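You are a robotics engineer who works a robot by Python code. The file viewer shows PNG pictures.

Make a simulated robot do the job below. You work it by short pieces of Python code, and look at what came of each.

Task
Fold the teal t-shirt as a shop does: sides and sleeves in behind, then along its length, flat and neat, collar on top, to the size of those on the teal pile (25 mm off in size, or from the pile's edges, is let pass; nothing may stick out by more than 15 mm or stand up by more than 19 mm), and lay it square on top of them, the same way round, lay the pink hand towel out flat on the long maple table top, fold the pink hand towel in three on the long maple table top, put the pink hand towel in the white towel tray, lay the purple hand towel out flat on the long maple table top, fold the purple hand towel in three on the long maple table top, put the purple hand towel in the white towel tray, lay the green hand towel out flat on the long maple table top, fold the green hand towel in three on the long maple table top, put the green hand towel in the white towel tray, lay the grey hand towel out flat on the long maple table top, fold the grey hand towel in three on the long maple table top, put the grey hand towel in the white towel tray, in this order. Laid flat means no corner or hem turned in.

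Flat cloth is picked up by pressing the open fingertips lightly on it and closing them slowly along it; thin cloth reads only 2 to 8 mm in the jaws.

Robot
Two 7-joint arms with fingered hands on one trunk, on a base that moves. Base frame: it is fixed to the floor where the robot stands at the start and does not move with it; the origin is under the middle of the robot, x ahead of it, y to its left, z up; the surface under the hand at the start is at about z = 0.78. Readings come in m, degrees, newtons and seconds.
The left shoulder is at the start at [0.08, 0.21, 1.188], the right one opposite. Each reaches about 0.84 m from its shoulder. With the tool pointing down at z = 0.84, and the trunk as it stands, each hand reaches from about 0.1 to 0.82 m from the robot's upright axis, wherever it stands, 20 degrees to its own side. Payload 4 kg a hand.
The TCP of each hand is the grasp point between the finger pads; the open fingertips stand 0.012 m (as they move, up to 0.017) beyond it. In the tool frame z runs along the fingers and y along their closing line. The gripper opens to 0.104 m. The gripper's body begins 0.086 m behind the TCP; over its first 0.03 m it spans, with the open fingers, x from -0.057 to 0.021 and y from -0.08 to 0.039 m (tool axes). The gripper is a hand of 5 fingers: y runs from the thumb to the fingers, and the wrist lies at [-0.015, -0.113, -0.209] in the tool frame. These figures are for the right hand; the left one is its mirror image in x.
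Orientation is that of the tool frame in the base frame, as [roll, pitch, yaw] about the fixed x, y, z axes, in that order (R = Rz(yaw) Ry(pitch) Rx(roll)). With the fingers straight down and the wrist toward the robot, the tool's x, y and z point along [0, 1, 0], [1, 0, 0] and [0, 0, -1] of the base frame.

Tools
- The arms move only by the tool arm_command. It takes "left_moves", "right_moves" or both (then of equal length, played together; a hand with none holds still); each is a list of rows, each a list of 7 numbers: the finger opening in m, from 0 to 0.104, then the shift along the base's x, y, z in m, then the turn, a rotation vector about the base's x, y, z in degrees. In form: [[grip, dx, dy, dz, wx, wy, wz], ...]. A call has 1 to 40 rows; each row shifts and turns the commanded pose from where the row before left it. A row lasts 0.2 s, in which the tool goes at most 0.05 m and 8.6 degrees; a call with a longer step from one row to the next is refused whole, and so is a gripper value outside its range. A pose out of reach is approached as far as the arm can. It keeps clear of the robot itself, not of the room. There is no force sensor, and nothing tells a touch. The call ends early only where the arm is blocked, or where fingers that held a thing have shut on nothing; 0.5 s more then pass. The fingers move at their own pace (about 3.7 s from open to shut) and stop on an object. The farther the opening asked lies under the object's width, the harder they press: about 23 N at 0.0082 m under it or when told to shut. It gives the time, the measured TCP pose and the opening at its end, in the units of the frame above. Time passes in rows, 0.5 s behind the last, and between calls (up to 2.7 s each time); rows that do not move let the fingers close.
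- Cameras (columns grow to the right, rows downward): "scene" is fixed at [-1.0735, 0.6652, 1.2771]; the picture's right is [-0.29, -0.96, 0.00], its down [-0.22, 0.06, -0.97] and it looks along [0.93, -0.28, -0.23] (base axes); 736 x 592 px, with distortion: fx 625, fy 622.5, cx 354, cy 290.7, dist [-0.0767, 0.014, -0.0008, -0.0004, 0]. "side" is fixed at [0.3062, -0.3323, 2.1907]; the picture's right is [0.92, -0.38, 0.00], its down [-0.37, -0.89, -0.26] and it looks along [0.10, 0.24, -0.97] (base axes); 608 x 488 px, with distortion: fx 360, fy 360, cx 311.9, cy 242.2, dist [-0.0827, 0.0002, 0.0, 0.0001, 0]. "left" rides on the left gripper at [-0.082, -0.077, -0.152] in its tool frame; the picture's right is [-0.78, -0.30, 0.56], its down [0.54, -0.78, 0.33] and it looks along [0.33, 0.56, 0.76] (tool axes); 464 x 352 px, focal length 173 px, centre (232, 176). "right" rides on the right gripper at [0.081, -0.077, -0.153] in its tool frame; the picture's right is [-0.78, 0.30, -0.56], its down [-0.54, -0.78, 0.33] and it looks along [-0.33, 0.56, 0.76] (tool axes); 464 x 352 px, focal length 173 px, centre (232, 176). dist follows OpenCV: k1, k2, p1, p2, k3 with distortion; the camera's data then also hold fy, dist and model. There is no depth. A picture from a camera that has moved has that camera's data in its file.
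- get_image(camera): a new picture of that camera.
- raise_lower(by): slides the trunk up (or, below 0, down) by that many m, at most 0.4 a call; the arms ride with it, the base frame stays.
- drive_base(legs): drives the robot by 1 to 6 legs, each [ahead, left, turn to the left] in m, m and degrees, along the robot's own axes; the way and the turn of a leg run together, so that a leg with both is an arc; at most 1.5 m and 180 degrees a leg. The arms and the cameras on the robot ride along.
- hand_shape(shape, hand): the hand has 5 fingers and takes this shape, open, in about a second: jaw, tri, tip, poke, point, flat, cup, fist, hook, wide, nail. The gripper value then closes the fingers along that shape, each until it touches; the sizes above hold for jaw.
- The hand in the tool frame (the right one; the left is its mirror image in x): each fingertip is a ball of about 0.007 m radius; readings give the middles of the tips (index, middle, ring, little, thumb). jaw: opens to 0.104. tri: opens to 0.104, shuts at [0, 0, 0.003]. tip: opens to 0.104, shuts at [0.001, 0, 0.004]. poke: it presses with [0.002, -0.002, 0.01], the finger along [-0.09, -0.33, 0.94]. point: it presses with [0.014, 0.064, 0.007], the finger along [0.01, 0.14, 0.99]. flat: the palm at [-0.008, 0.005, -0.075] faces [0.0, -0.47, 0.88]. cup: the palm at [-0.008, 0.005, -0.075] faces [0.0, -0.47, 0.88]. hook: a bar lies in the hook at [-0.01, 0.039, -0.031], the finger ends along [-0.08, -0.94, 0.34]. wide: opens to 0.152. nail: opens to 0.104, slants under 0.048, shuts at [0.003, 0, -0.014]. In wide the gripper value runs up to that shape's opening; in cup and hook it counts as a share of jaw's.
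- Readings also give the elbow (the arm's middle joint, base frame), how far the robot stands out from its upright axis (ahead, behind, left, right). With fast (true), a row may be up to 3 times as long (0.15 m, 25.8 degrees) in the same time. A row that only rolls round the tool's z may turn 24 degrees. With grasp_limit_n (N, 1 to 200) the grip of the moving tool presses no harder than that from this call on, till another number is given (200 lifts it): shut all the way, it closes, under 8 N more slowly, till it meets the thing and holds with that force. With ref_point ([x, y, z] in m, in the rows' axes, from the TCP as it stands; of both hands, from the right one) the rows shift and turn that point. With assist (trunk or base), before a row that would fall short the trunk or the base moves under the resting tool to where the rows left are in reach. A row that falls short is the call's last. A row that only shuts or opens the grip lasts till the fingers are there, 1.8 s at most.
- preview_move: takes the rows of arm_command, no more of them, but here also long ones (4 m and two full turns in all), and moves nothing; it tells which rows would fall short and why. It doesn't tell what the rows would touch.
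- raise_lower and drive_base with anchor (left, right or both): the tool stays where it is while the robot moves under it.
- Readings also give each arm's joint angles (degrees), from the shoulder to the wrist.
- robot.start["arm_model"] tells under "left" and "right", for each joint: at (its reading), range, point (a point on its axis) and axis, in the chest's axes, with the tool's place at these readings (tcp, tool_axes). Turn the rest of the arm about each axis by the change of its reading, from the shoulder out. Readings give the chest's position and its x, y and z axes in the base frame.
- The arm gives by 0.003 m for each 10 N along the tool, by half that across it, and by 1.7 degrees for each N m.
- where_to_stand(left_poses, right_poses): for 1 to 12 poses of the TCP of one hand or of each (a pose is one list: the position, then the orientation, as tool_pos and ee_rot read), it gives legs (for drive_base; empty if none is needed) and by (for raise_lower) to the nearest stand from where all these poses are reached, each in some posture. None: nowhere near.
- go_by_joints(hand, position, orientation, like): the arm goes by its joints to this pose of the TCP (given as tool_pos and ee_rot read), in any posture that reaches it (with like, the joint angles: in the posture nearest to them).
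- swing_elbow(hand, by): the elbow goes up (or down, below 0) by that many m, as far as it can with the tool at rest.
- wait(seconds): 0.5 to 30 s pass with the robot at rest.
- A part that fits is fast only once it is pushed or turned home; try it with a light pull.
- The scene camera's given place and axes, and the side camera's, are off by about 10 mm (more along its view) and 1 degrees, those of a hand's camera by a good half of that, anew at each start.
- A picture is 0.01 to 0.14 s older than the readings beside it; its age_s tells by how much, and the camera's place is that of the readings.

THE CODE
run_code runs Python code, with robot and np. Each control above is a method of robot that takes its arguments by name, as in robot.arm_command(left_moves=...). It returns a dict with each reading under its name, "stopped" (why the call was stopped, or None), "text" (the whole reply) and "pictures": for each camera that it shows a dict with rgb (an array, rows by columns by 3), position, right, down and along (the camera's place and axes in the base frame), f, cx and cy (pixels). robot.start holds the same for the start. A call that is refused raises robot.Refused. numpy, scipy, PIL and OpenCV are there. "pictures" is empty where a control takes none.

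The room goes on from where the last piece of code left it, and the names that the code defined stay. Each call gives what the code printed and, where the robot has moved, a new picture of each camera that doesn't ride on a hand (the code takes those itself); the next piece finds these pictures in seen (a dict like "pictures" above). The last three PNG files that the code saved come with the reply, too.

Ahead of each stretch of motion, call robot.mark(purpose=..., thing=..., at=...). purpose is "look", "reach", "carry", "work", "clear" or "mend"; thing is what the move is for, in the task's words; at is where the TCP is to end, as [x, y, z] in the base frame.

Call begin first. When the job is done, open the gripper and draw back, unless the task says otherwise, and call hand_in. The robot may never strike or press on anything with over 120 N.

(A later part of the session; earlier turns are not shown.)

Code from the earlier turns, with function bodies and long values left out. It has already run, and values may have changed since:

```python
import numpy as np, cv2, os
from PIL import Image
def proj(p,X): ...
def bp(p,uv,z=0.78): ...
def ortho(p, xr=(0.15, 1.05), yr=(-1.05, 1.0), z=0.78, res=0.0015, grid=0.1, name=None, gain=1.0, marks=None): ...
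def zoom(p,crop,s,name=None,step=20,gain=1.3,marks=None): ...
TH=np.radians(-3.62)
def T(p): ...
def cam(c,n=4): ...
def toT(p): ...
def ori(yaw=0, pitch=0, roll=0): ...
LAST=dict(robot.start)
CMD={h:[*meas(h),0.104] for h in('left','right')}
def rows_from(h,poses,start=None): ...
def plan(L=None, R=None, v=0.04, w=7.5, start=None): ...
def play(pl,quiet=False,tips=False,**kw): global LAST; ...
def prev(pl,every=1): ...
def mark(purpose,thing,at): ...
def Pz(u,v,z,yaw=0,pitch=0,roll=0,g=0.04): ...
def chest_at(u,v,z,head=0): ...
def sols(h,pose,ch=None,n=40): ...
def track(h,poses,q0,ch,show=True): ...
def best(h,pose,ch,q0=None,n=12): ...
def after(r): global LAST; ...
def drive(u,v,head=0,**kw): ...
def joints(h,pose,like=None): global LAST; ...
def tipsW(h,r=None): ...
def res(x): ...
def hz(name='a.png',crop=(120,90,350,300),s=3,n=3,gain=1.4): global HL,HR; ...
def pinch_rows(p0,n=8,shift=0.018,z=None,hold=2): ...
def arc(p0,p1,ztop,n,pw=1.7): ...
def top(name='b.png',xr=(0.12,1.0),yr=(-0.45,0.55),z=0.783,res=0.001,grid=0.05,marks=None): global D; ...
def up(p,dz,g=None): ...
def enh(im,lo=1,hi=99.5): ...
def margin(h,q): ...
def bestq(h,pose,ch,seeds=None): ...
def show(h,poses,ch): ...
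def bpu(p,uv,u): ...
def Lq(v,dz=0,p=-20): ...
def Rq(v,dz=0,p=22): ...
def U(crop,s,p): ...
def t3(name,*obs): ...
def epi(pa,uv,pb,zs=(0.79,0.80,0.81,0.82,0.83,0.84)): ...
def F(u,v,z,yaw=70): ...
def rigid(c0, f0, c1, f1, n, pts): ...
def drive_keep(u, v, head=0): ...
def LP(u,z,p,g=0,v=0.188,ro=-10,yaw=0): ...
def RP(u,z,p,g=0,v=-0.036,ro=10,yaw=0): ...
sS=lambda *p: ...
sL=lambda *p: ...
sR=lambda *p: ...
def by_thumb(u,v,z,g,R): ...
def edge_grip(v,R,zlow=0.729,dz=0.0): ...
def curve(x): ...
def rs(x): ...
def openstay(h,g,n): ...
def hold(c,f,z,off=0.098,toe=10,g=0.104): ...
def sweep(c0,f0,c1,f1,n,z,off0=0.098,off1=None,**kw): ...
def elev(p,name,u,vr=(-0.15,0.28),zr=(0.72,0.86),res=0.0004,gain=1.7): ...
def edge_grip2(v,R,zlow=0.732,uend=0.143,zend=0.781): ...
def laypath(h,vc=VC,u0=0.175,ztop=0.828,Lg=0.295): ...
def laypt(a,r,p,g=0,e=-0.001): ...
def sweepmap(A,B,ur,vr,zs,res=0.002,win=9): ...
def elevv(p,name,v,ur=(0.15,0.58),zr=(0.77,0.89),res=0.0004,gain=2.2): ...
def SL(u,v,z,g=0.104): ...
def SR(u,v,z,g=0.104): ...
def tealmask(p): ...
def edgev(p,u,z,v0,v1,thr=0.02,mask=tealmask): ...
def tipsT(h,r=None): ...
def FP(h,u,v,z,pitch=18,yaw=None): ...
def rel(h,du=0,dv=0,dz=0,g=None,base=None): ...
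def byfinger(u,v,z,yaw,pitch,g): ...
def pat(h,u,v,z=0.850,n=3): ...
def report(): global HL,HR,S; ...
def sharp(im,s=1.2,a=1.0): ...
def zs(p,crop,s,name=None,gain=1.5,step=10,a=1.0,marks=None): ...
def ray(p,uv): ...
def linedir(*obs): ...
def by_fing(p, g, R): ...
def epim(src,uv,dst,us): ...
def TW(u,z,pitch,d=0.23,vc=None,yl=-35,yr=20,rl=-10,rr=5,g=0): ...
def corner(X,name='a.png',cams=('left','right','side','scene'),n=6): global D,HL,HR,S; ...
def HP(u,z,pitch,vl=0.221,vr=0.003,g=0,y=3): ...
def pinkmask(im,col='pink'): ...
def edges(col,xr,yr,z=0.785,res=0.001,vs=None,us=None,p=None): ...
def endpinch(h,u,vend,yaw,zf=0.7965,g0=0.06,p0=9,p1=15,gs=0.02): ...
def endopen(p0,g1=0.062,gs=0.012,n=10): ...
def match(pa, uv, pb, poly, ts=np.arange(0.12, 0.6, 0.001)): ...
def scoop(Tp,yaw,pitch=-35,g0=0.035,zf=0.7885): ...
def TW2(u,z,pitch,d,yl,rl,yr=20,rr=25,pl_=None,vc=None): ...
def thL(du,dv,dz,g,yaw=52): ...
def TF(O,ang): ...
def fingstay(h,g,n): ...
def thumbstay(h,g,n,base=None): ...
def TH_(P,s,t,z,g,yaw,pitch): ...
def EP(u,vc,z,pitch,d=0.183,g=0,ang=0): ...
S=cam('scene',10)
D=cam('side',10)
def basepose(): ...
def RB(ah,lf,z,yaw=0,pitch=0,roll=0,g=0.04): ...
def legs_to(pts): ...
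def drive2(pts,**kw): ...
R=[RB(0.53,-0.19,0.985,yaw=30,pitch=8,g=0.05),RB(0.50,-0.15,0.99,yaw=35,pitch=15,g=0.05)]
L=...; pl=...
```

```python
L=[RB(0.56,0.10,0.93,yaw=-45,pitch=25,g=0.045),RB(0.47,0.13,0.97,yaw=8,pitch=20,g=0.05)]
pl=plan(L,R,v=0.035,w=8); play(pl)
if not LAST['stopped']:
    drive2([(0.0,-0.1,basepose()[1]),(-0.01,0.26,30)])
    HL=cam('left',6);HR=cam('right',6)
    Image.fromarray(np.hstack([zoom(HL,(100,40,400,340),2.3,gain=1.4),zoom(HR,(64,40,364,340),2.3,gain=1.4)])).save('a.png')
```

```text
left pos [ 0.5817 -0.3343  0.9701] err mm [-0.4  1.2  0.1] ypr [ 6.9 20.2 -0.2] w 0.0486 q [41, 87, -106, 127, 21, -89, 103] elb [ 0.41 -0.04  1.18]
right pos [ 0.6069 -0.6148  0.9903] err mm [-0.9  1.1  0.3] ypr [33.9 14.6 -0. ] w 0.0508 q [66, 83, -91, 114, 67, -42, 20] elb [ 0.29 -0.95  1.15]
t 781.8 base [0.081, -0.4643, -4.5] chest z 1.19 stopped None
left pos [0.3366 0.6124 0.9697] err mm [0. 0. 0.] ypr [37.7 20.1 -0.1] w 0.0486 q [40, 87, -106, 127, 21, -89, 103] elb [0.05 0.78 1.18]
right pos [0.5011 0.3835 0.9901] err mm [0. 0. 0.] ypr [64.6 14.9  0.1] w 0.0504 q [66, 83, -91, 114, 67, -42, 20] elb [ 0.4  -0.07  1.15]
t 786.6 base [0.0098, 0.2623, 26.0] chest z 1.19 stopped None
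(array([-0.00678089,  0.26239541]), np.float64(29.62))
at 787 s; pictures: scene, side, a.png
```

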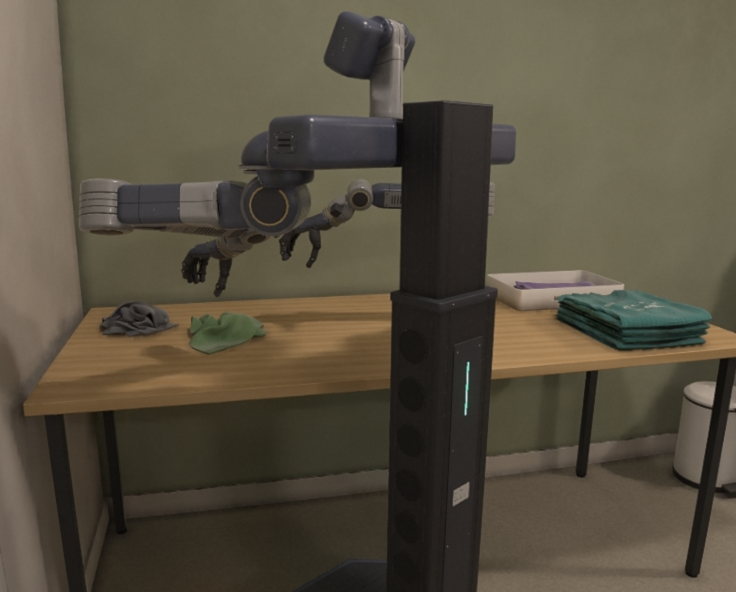

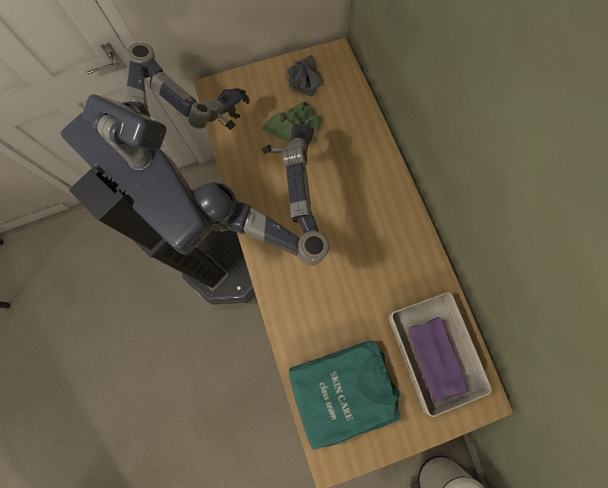

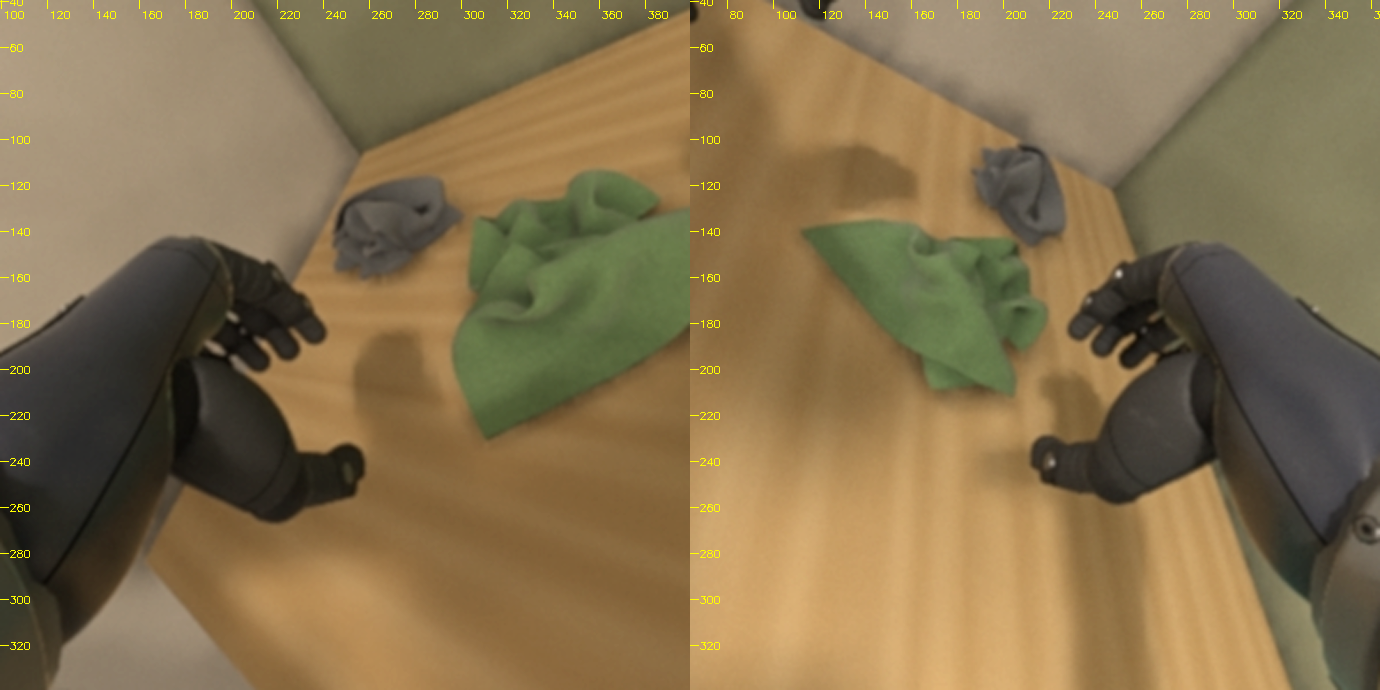

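```python
HL=cam('left',10);HR=cam('right',10);S=cam('scene',10)
Image.fromarray(np.hstack([zs(HR,(150,165,225,220),9,gain=1.8),zs(HL,(365,110,440,165),9,gain=1.8)])).save('a.png')
Image.fromarray(zs(S,(240,312,272,342),24,gain=1.6)).save('c.png')
t3('A',(HL,(311.5,229.5)),(HR,(112.5,140)))
t3('B S',(HR,(204.5,211)),(S,(263,325)))
```

```text
A [0.396 0.621 0.782] [[-0.0, -0.0], [-0.0, 0.0]]
B S [0.603 0.472 0.784] [[-0.2, 0.6], [-0.5, -0.3]]
at 787 s; pictures: a.png, c.png
```

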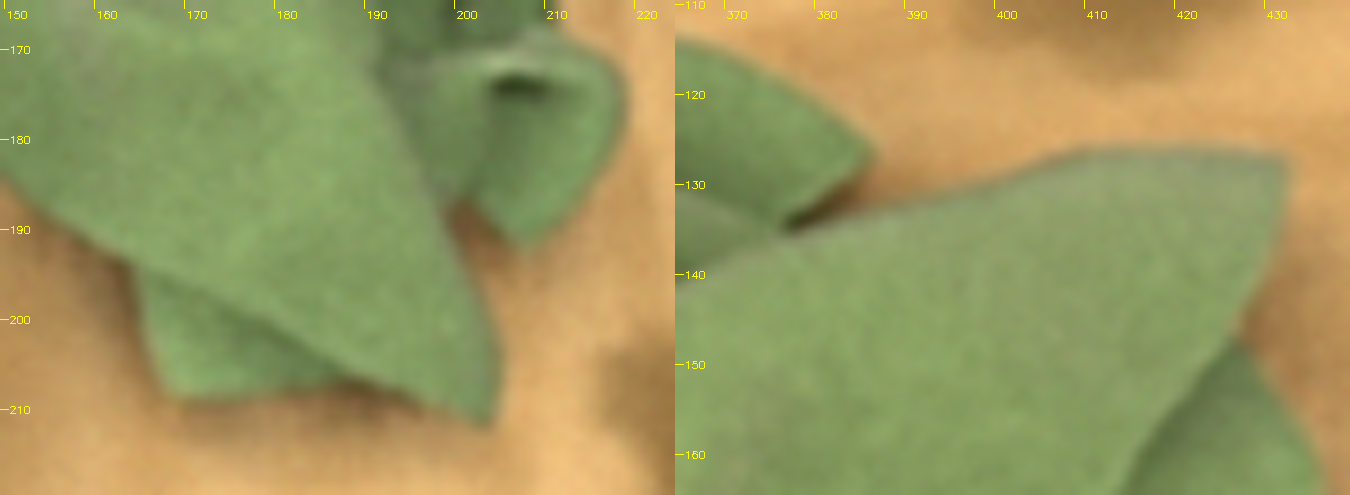

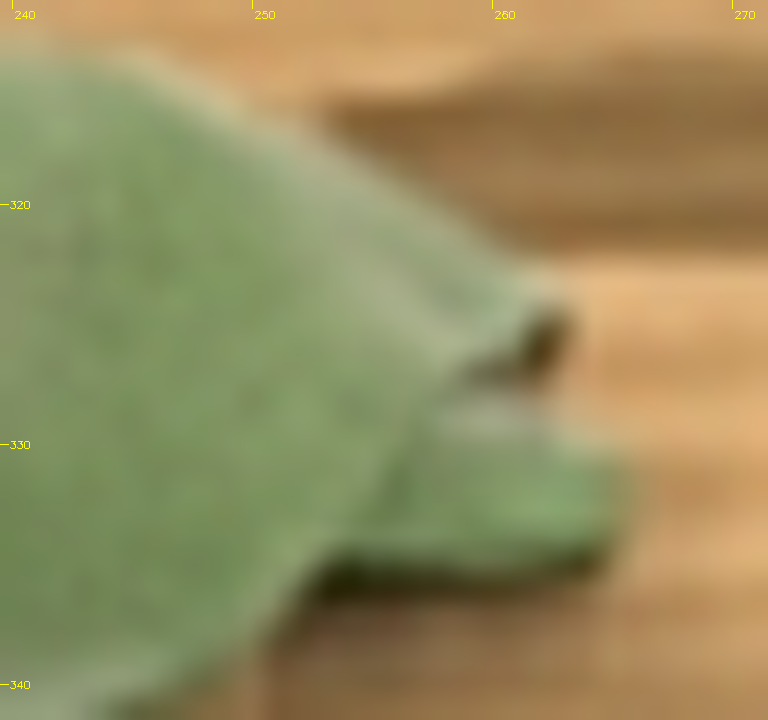

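```python
R=[Pz(0.545,0.40,0.91,yaw=70,pitch=24,g=0.045),Pz(0.575,0.425,0.84,yaw=73,pitch=30,g=0.04)]
L=[Pz(0.355,0.595,0.925,yaw=39,pitch=16,g=0.045),Pz(0.37,0.585,0.88,yaw=41,pitch=14,g=0.045)]
pl=plan(L,R,v=[0.03,0.025]); r=prev(pl)
if 'every row' in r['text']:
    play(pl)
    HL=cam('left',10);HR=cam('right',10)
    Image.fromarray(zs(HR,(120,110,270,230),8,gain=1.8)).save('a.png')
    Image.fromarray(zs(HL,(220,60,440,230),5,gain=1.8)).save('c.png')
```

```text
8 rows, every 1 : every row is in reach
left fingertips at the last pose, as now bent (base frame): [[0.435, 0.574, 0.884], [0.425, 0.588, 0.884], [0.415, 0.602, 0.888], [0.405, 0.612, 0.9], [0.381, 0.541, 0.869]]
right fingertips at the last pose, as now bent (base frame): [[0.606, 0.418, 0.853], [0.621, 0.411, 0.853], [0.637, 0.404, 0.857], [0.649, 0.395, 0.868], [0.591, 0.362, 0.821]]
left pos [0.3699 0.584  0.8802] err mm [-0.1 -1.   0.2] ypr [40.7 13.9  0.3] w 0.0441 q [29, 76, -112, 111, 18, -88, 107] elb [0.1  0.75 1.12]
right pos [0.5748 0.4242 0.8394] err mm [-0.2 -0.8 -0.6] ypr [72.8 29.9  0.1] w 0.0399 q [62, 51, -94, 80, 105, -24, -59] elb [ 0.36 -0.02  1.  ]
t 788.8 base [0.0098, 0.2623, 26.0] chest z 1.1897 stopped None
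at 789 s; pictures: scene, side, a.png, c.png
```

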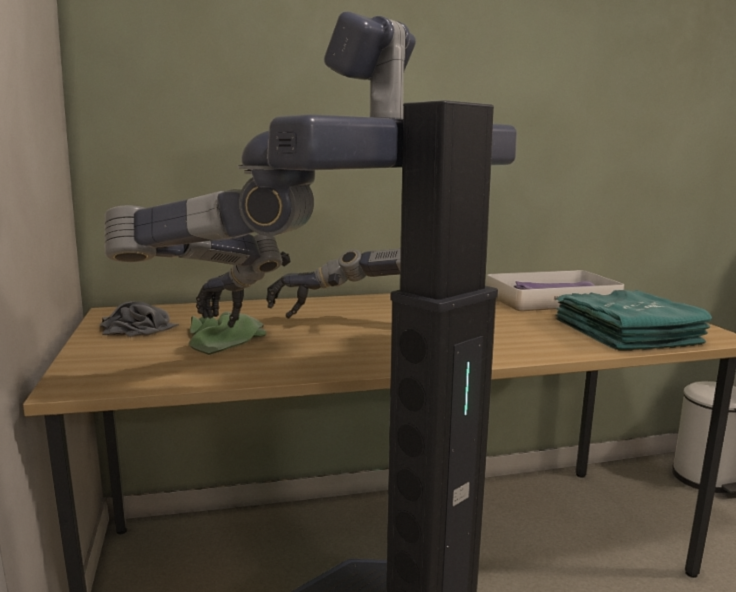

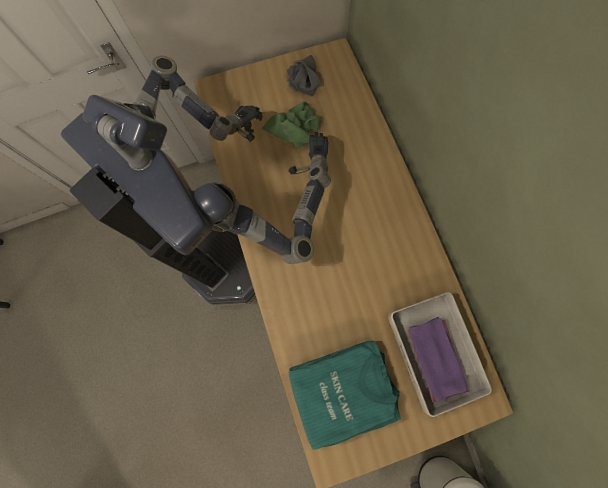

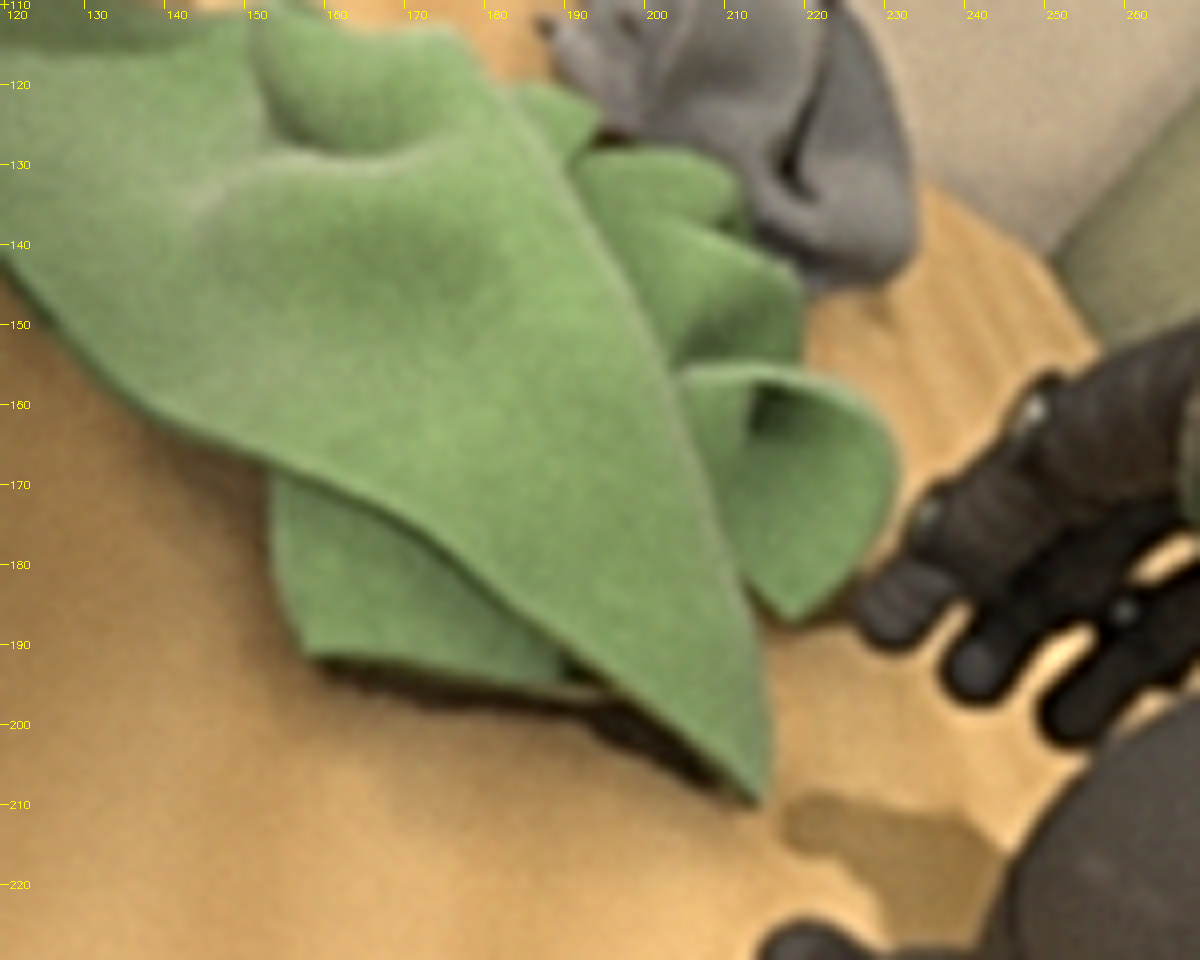

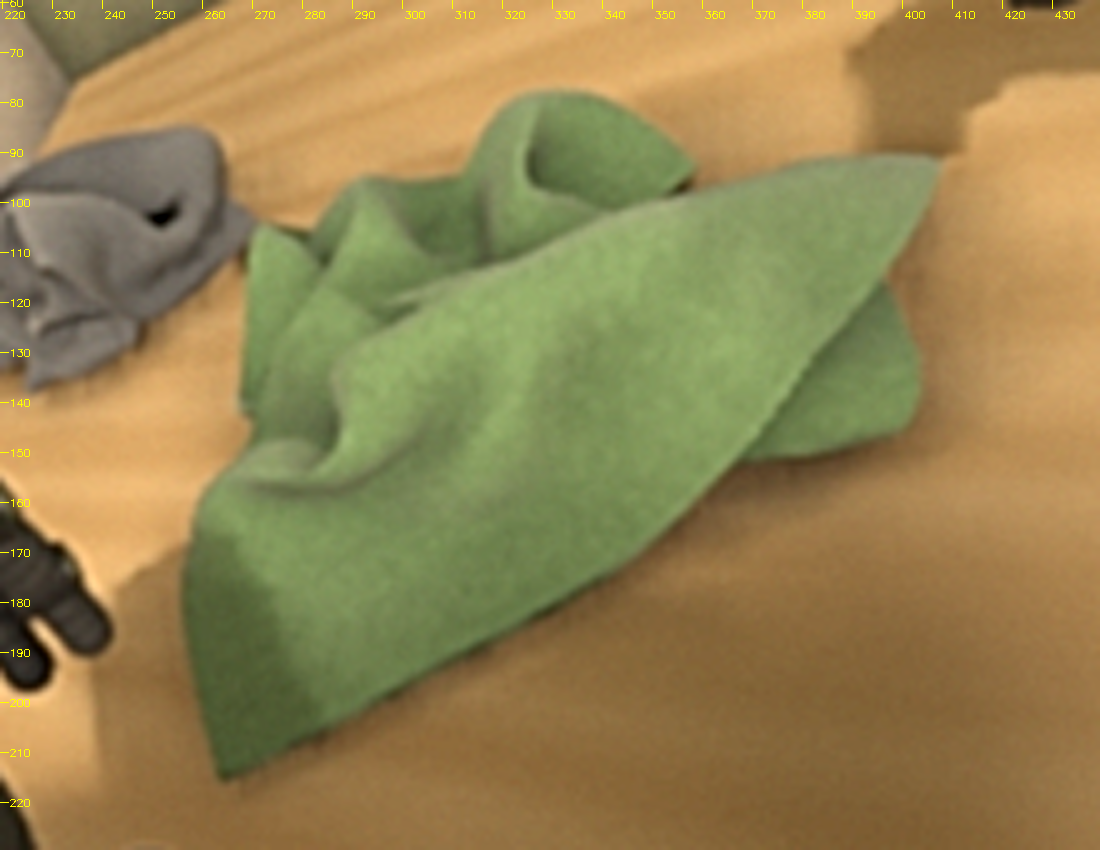

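```python
B=t3('B',(HL,(408,91)),(HR,(214,210)))
A=T(bp(HL,(263.5,215.5),0.779))[0]; print(A)
poly=[(100,112),(119,141),(126,149),(133,157),(140,162),(152,167),(165,172),(174,177),(183,185),(190,190.5),(200,198),(214,210)]
P=[A]
for uv in[(300,196),(330,181),(346,171),(358,161),(368,151),(378,137),(388,125),(397,114),(403,102)]:
    X,e=match(HL,uv,HR,poly,ts=np.arange(0.15,0.45,0.0005)); print(uv,np.round(X,3),e); P.append(X)
P.append(B); P=np.array(P); print(np.linalg.norm(np.diff(P,axis=0),axis=1).round(3),np.linalg.norm(np.diff(P,axis=0),axis=1).sum())
for uv in[(157.5,191.5),(175,193),(196,197)]: print(uv,[np.round(T(bp(HR,uv,z))[0],3).tolist() for z in(0.78,0.79)])
t3('lump',(HL,(402,144)),(HR,(157.5,191.5)))
```

```text
B [0.603 0.471 0.783] [[0.0, 0.3], [0.3, -0.1]]
[0.39423877 0.62374746 0.779     ]
(300, 196) [0.428 0.565 0.797] 0.12
(330, 181) [0.46  0.537 0.787] 0.11
(346, 171) [0.477 0.522 0.785] 0.1
(358, 161) [0.49  0.51  0.788] 0.1
(368, 151) [0.5   0.501 0.794] 0.1
(378, 137) [0.516 0.492 0.8  ] 0.13
(388, 125) [0.531 0.484 0.802] 0.1
(397, 114) [0.55  0.478 0.799] 0.05
(403, 102) [0.576 0.474 0.792] 0.12
[0.07  0.044 0.023 0.018 0.015 0.019 0.017 0.02  0.027 0.029] 0.2823285372297746
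(157.5, 191.5) [[0.517, 0.476, 0.78], [0.513, 0.465, 0.79]]
(175, 193) [[0.541, 0.484, 0.78], [0.536, 0.472, 0.79]]
(196, 197) [[0.575, 0.49, 0.78], [0.568, 0.478, 0.79]]
lump [0.516 0.472 0.784] [[-0.0, -0.0], [-0.0, 0.0]]
at 789 s; pictures: none, as the robot has not moved
```

```python
mark('reach','green hand towel',(0.582,0.495,0.81))
Rr=ori(76,30,0)
R=[by_thumb(0.568,0.44,0.80,0.04,Rr),by_thumb(0.569,0.457,0.7876,0.04,Rr),by_thumb(0.571,0.476,0.7876,0.04,Rr),by_thumb(0.575,0.482,0.797,0.04,Rr),by_thumb(0.579,0.488,0.805,0.04,Rr)]
pl=plan(None,R,v=[0.012,0.008,0.005,0.004,0.004]); r=prev(pl)
if 'every row' in r['text']:
    play(pl,tips=True)
    HL=cam('left',6);HR=cam('right',6)
    Image.fromarray(np.hstack([zs(HR,(170,165,270,265),7,gain=1.8),zs(HL,(350,55,450,155),7,gain=1.8)])).save('a.png')
```

```text
17 rows, every 1 : every row is in reach
right fingertips at the last pose, as now bent (base frame): [[0.617, 0.497, 0.831], [0.633, 0.492, 0.831], [0.649, 0.486, 0.835], [0.662, 0.477, 0.847], [0.608, 0.449, 0.805]]
left pos [0.3699 0.5845 0.8802] err mm [-0.1 -0.5  0.2] ypr [40.7 13.9  0.3] w 0.0441 q [29, 76, -112, 111, 18, -88, 107] elb [0.1  0.75 1.12]
   tips [[-0.0058, 0.0299, 0.0042], [0.0111, 0.0287, 0.0044], [0.0279, 0.0302, 0.0002], [0.0426, 0.033, -0.0121], [0.0003, -0.0301, 0.0036]] low z [0.8763 0.8759 0.8804 0.8931 0.8625]
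right pos [0.5851 0.509  0.8214] err mm [ 0.8 -0.3  0.3] ypr [76.1 30.1 -0.2] w 0.0395 q [41, 50, -84, 64, 110, -23, -65] elb [0.39 0.06 1.  ]
   tips [[0.0058, 0.0269, 0.0046], [-0.0117, 0.0272, 0.0046], [-0.0283, 0.0283, 0.0015], [-0.0424, 0.03, -0.0123], [0.0003, -0.0284, 0.0024]] low z [0.8239 0.8241 0.8274 0.8402 0.7981]
t 792.5 base [0.0098, 0.2623, 26.0] chest z 1.1903 stopped None
at 793 s; pictures: scene, side, a.png
```

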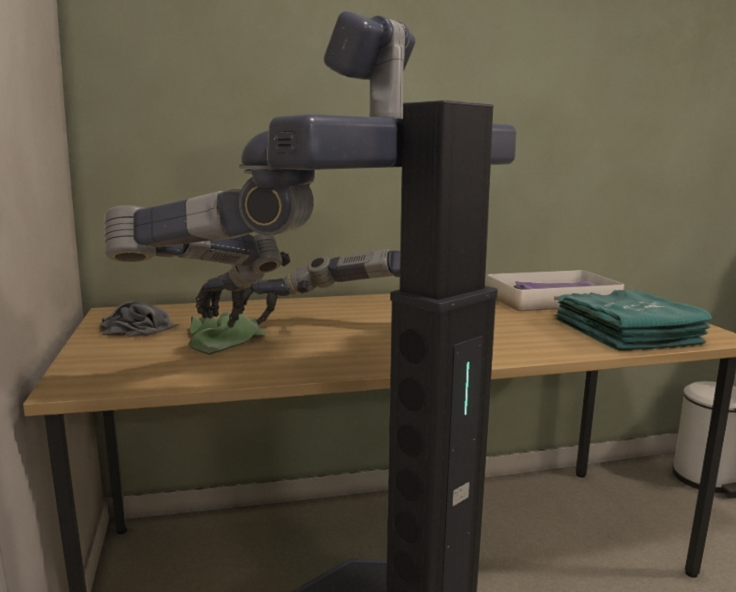

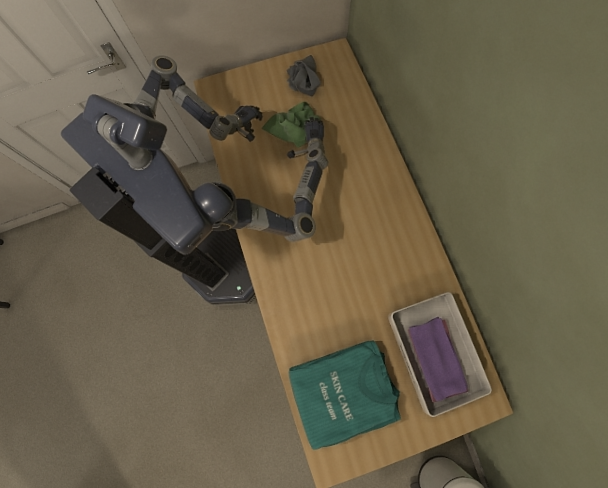

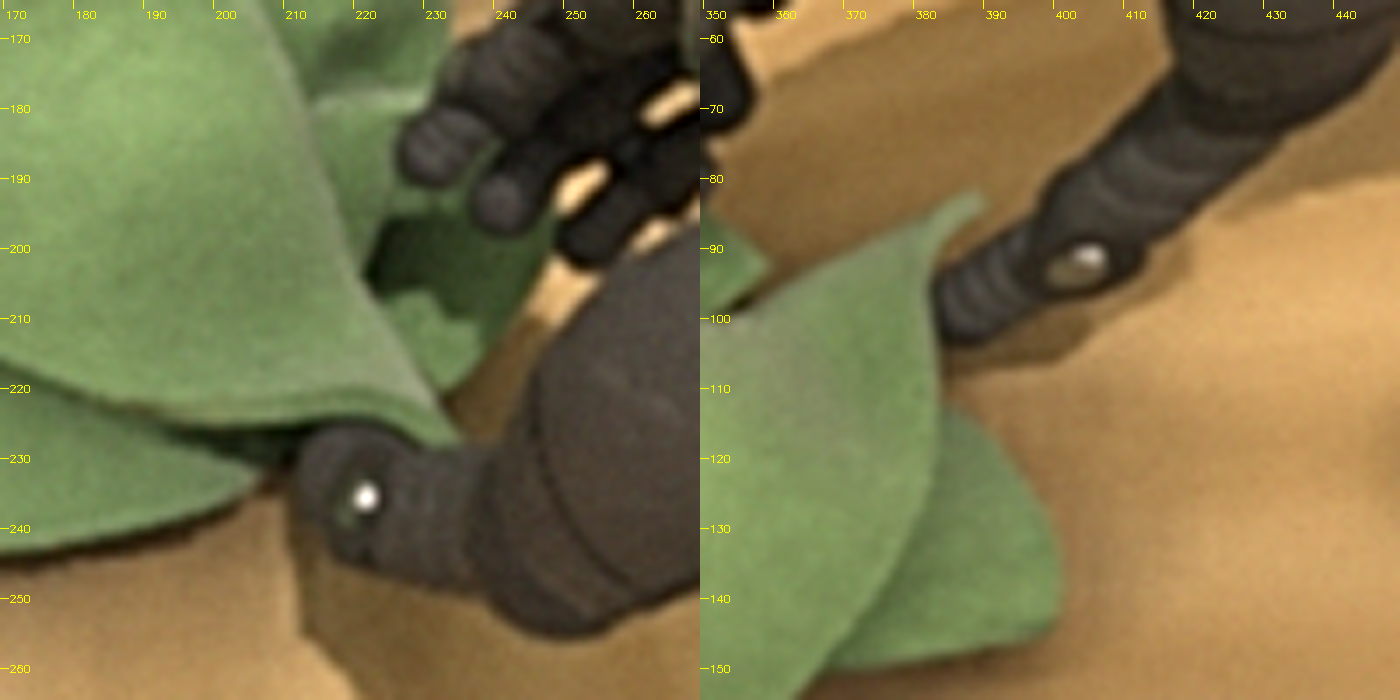

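```python
t3('B',(HL,(389.5,83)),(HR,(234,228)))
for uv in[(226,223),(219,221.5),(210,222.5),(200,224),(185,221)]:
    print(uv,match(HR,uv,HL,[(389.5,83),(384,88),(381.8,93),(382.5,100),(383,110),(382,120),(378,130),(373,140)],ts=np.arange(0.12,0.3,0.0003)))
tp=tipsT('right'); print(tp.round(4)); print(proj(toT(HL),tp[4]).round(1),proj(toT(HR),tp[4]).round(1))
```

```text
B [0.589 0.487 0.815] [[0.0, 0.4], [0.4, -0.2]]
(226, 223) (array([0.5821914 , 0.49338917, 0.8112325 ]), np.float64(0.05))
(219, 221.5) (array([0.57359743, 0.49327852, 0.81027074]), np.float64(0.08))
(210, 222.5) (array([0.56499087, 0.49211817, 0.8063277 ]), np.float64(0.11))
(200, 224) (array([0.55683108, 0.49163306, 0.80080611]), np.float64(0.06))
(185, 221) (array([0.54150235, 0.49180479, 0.79878347]), np.float64(0.07))
[[0.5857 0.5352 0.8309]
 [0.6027 0.5312 0.8311]
 [0.6186 0.5266 0.8344]
 [0.631  0.5179 0.8472]
 [0.5793 0.4863 0.8051]]
[[390.1  94.8]] [[221.3 231.4]]
at 793 s; pictures: none, as the robot has not moved
```

```python
R=[by_thumb(0.568,0.489,0.799,0.04,ori(76,28,0)),by_thumb(0.576,0.495,0.7955,0.04,ori(76,26,0))]
play(plan(None,R,v=0.004),tips=True)
HL=cam('left',6);HR=cam('right',6)
Image.fromarray(np.hstack([zs(HR,(170,165,270,265),7,gain=1.8),zs(HL,(350,55,450,155),7,gain=1.8)])).save('a.png')
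tp=tipsT('right'); print(tp.round(4)); print(proj(toT(HL),tp[4]).round(1),proj(toT(HR),tp[4]).round(1))
```

```text
left pos [0.3699 0.5845 0.8801] err mm [-0.1 -0.5  0.1] ypr [40.8 13.9  0.2] w 0.0441 q [29, 76, -112, 111, 18, -88, 107] elb [0.1  0.75 1.13]
   tips [[-0.0058, 0.0299, 0.0042], [0.0111, 0.0287, 0.0044], [0.0279, 0.0302, 0.0002], [0.0426, 0.033, -0.0121], [0.0003, -0.0301, 0.0036]] low z [0.8762 0.8758 0.8803 0.8929 0.8624]
right pos [0.5819 0.517  0.8102] err mm [ 0.4 -0.3  0.2] ypr [75.9 26.3  0.1] w 0.0395 q [38, 54, -89, 63, 108, -20, -58] elb [0.41 0.07 1.01]
   tips [[0.0058, 0.0269, 0.0046], [-0.0117, 0.0272, 0.0046], [-0.0283, 0.0283, 0.0015], [-0.0424, 0.03, -0.0123], [0.0003, -0.0284, 0.0024]] low z [0.811  0.8111 0.8143 0.8274 0.7885]
t 794.3 base [0.0098, 0.2623, 26.0] chest z 1.1907 stopped None
[[0.5827 0.5437 0.818 ]
 [0.5997 0.5398 0.8181]
 [0.6157 0.5353 0.8213]
 [0.6283 0.5274 0.8344]
 [0.5757 0.4934 0.7955]]
[[383.3 103.9]] [[221.1 231.5]]
at 794 s; pictures: scene, side, a.png
```

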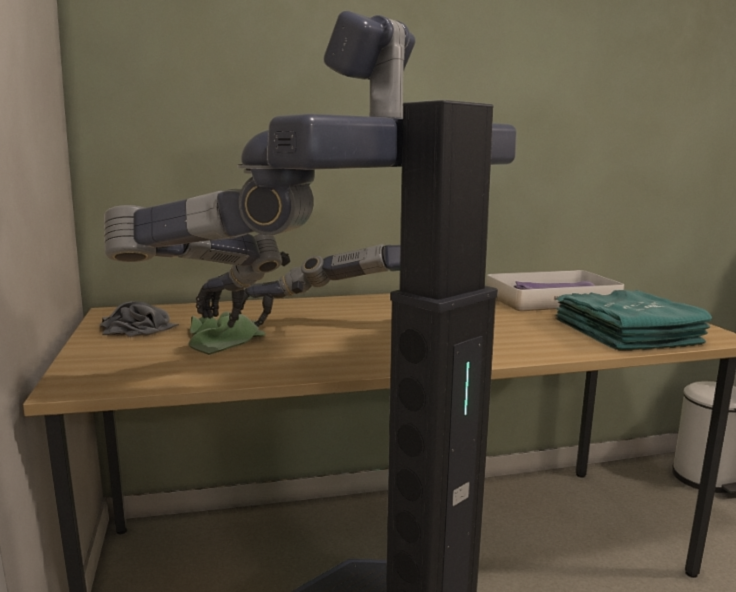

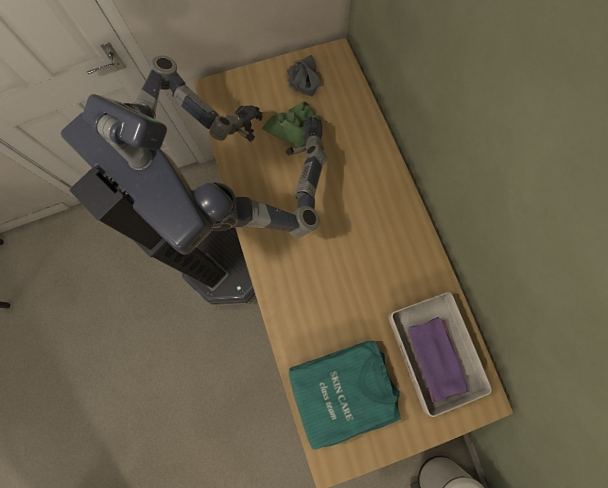

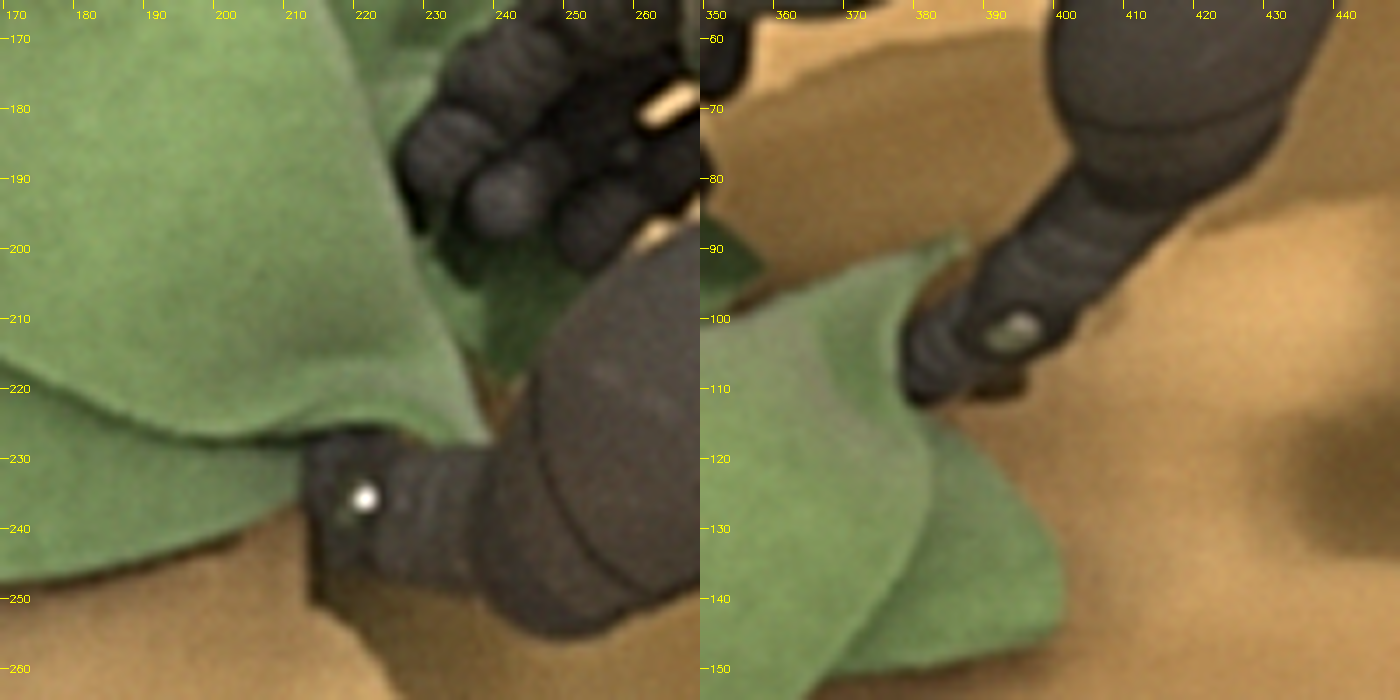

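```python
R=[by_thumb(0.576,0.495,0.7945,0.04,ori(76,50,0))]
pl=plan(None,R,v=0.005,w=5); r=prev(pl)
if 'every row' in r['text']:
    play(pl,tips=True)
    HL=cam('left',6);HR=cam('right',6)
    Image.fromarray(np.hstack([zs(HR,(170,165,270,265),7,gain=1.8),zs(HL,(350,55,450,155),7,gain=1.8)])).save('a.png')
```

```text
5 rows, every 1 : every row is in reach
right fingertips at the last pose, as now bent (base frame): [[0.611, 0.493, 0.835], [0.627, 0.488, 0.835], [0.643, 0.481, 0.838], [0.654, 0.468, 0.848], [0.605, 0.456, 0.793]]
left pos [0.3699 0.5846 0.8801] err mm [-0.1 -0.4  0.1] ypr [40.8 13.8  0.2] w 0.0441 q [29, 76, -112, 111, 18, -88, 107] elb [0.1  0.75 1.13]
   tips [[-0.0058, 0.0299, 0.0042], [0.0111, 0.0287, 0.0044], [0.0279, 0.0302, 0.0002], [0.0426, 0.033, -0.0121], [0.0003, -0.0301, 0.0036]] low z [0.8761 0.8757 0.8802 0.8929 0.8624]
right pos [0.5797 0.5092 0.8169] err mm [ 0.1 -0.4 -0.2] ypr [75.6 50.  -0. ] w 0.0395 q [36, 30, -55, 55, 129, -39, -110] elb [0.31 0.09 0.92]
   tips [[0.0058, 0.0269, 0.0046], [-0.0117, 0.0272, 0.0046], [-0.0283, 0.0283, 0.0015], [-0.0424, 0.03, -0.0123], [0.0003, -0.0284, 0.0024]] low z [0.8275 0.8278 0.8306 0.8408 0.7866]
t 795.8 base [0.0098, 0.2623, 26.0] chest z 1.1908 stopped None
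at 796 s; pictures: scene, side, a.png
```

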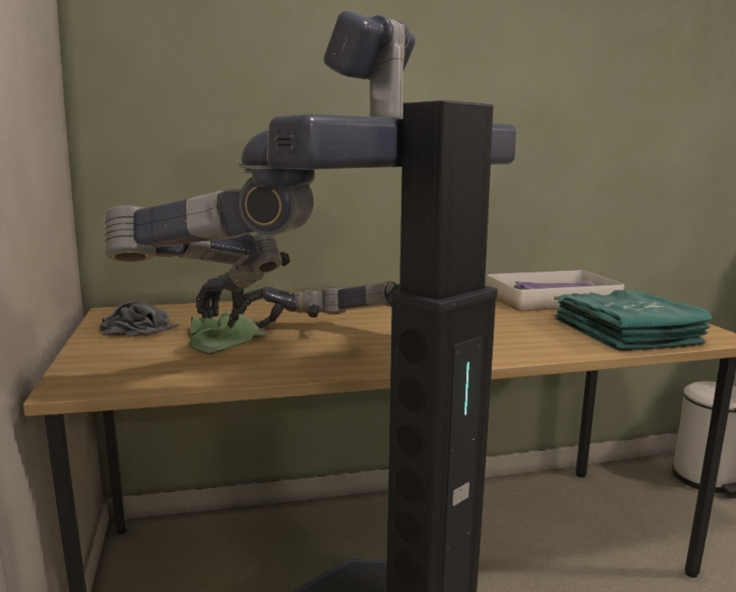

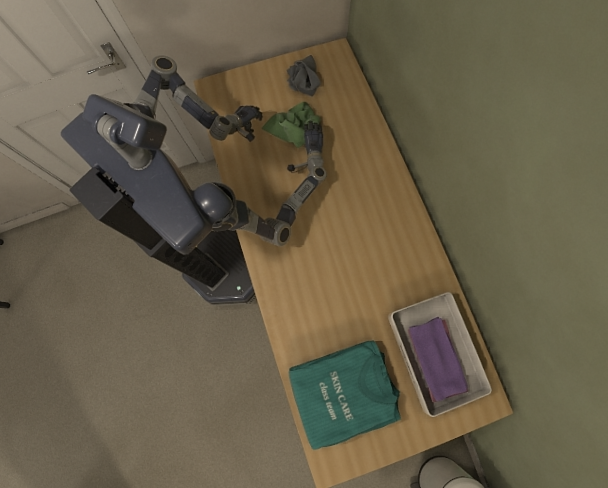

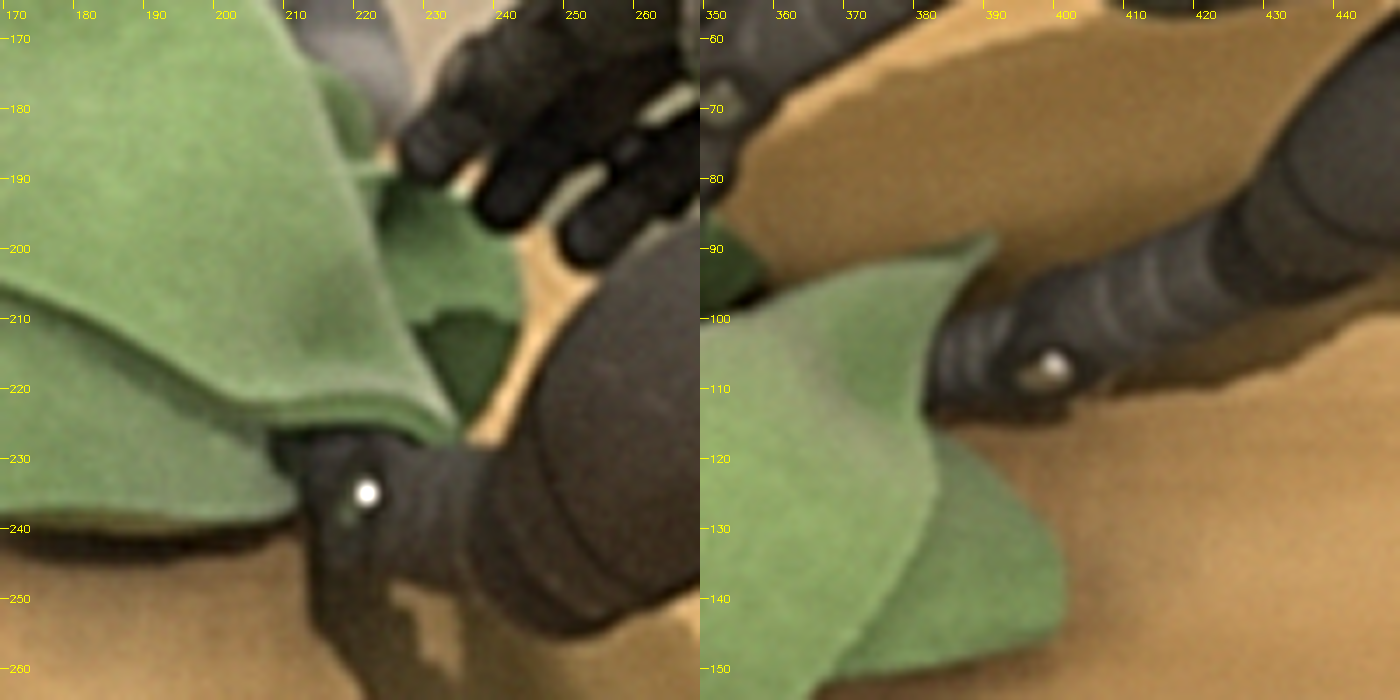

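```python
R=[by_thumb(0.577,0.508,0.7945,0.04,ori(76,52,0))]
play(plan(None,R,v=0.004,w=5),tips=True)
HL=cam('left',6);HR=cam('right',6)
Image.fromarray(np.hstack([zs(HR,(170,165,270,265),7,gain=1.8),zs(HL,(350,55,450,155),7,gain=1.8)])).save('a.png')
tp=tipsT('right'); print(tp.round(4)); print(proj(toT(HL),tp[4]).round(1),proj(toT(HR),tp[4]).round(1))
```

```text
left pos [0.3697 0.5845 0.8802] err mm [-0.3 -0.5  0.2] ypr [40.8 13.9  0.2] w 0.0441 q [29, 76, -112, 111, 18, -88, 107] elb [0.1  0.75 1.13]
   tips [[-0.0058, 0.0299, 0.0042], [0.0111, 0.0287, 0.0044], [0.0279, 0.0302, 0.0002], [0.0426, 0.033, -0.0121], [0.0003, -0.0301, 0.0036]] low z [0.8763 0.8759 0.8804 0.893  0.8625]
right pos [0.581  0.5212 0.8177] err mm [ 0.6 -0.6  0.1] ypr [75.6 52.1  0.3] w 0.0395 q [31, 30, -51, 52, 133, -41, -115] elb [0.31 0.1  0.93]
   tips [[0.0058, 0.0269, 0.0046], [-0.0117, 0.0272, 0.0046], [-0.0283, 0.0283, 0.0015], [-0.0424, 0.03, -0.0123], [0.0003, -0.0284, 0.0024]] low z [0.8291 0.8293 0.832  0.8418 0.7868]
t 797.2 base [0.0098, 0.2623, 26.0] chest z 1.1907 stopped None
[[0.5804 0.5422 0.8361]
 [0.5974 0.5381 0.8363]
 [0.6131 0.5323 0.839 ]
 [0.6244 0.5193 0.8488]
 [0.5769 0.5062 0.7938]]
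[[371.3 106.6]] [[221.3 230.9]]
at 797 s; pictures: scene, side, a.png
```

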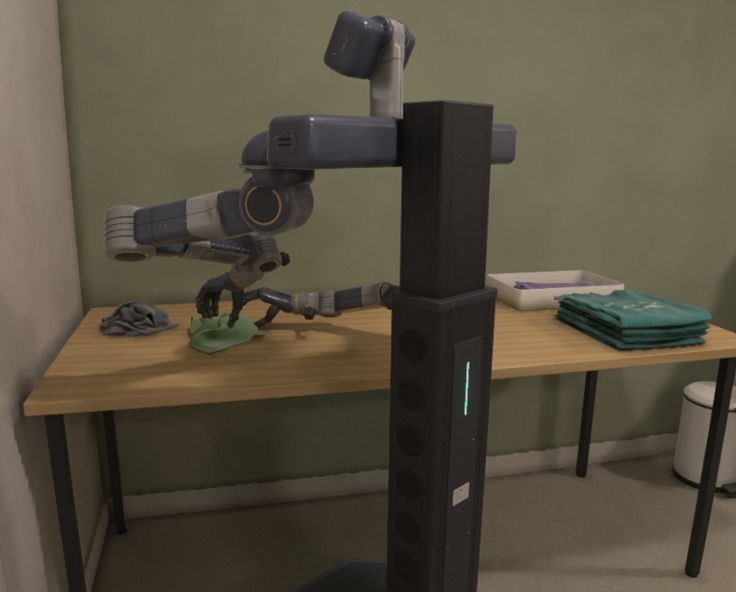

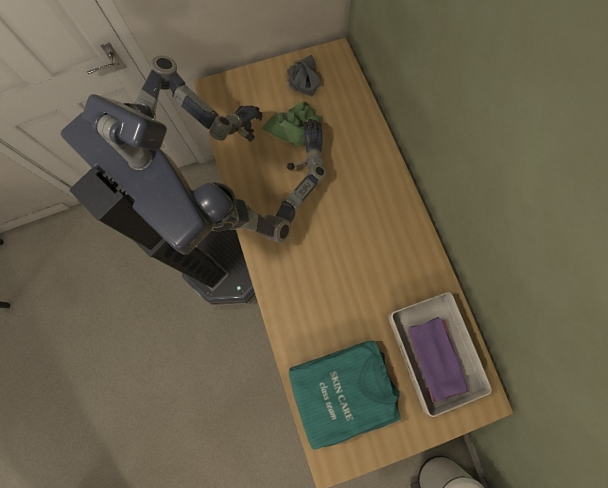

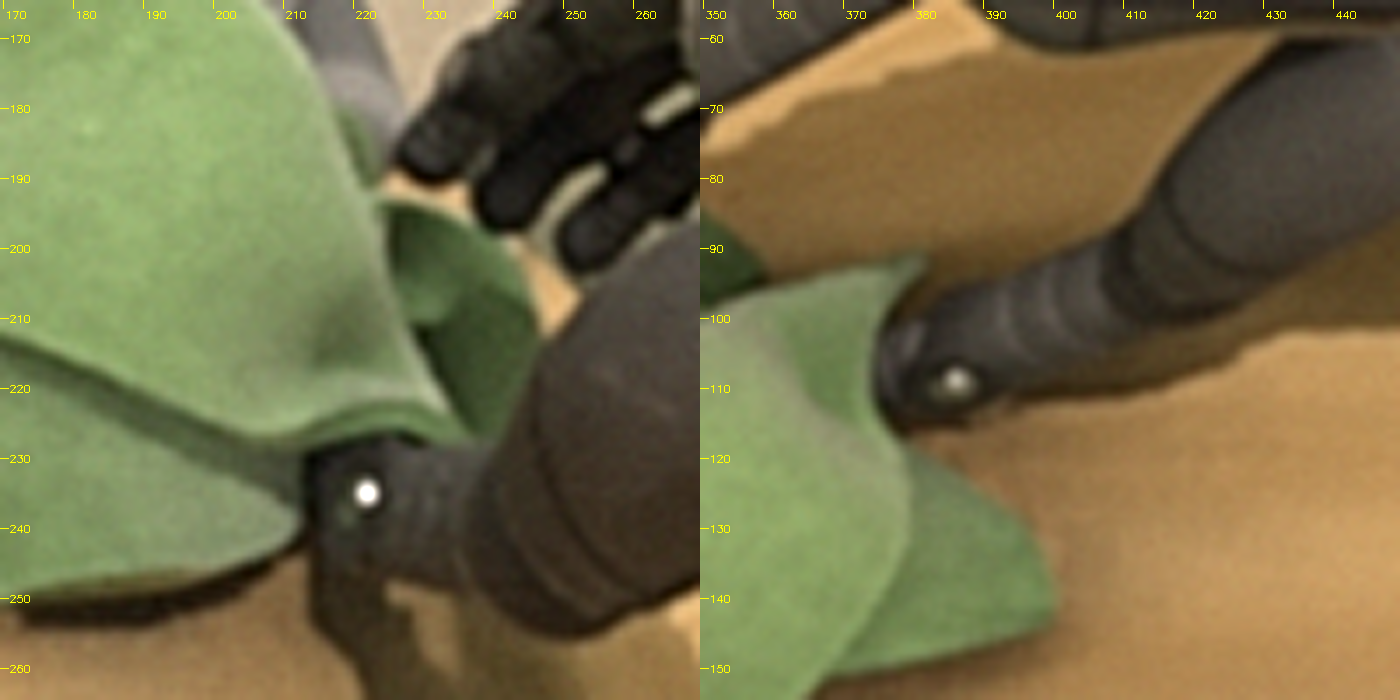

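```python
def close_thumb(h,n=8,hold=3,gs=0.004,dp=(0,0,0)):
    p,R,g0=CMD[h]; out=[]
    for i in range(n):
        g=g0*(1-(i+1)/n); out.append((np.array(p)-R[:,1]*(g0-max(g,gs))/2+np.array(dp)*(i+1)/n,R,g))
    return out+[out[-1]]*hold
play(plan(None,close_thumb('right',dp=(0,0.002,0.004)),v=0.01),tips=True)
HL=cam('left',6);HR=cam('right',6)
Image.fromarray(np.hstack([zs(HR,(180,165,280,265),7,gain=1.8),zs(HL,(330,55,430,155),7,gain=1.8)])).save('a.png')
```

```text
left pos [0.3698 0.5845 0.8802] err mm [-0.2 -0.5  0.2] ypr [40.8 13.9  0.2] w 0.0441 q [29, 76, -112, 111, 18, -88, 107] elb [0.1  0.75 1.13]
   tips [[-0.0058, 0.0299, 0.0042], [0.0111, 0.0287, 0.0044], [0.0279, 0.0302, 0.0002], [0.0426, 0.033, -0.0121], [0.0003, -0.0301, 0.0036]] low z [0.8763 0.8759 0.8804 0.893  0.8625]
right pos [0.5769 0.5126 0.8069] err mm [-0.9 -0.4 -0.5] ypr [75.7 52.1  0.3] w 0.0053 q [32, 29, -51, 51, 133, -42, -116] elb [0.3  0.1  0.92]
   tips [[0.0067, 0.01, 0.0036], [-0.0112, 0.0077, 0.0032], [-0.0274, 0.0045, 0.0008], [-0.0424, 0.0068, -0.0122], [0.0002, -0.003, -0.0002]] low z [0.8056 0.804  0.8029 0.8126 0.7977]
t 800.1 base [0.0098, 0.2623, 26.0] chest z 1.1907 stopped None
at 800 s; pictures: scene, side, a.png
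```

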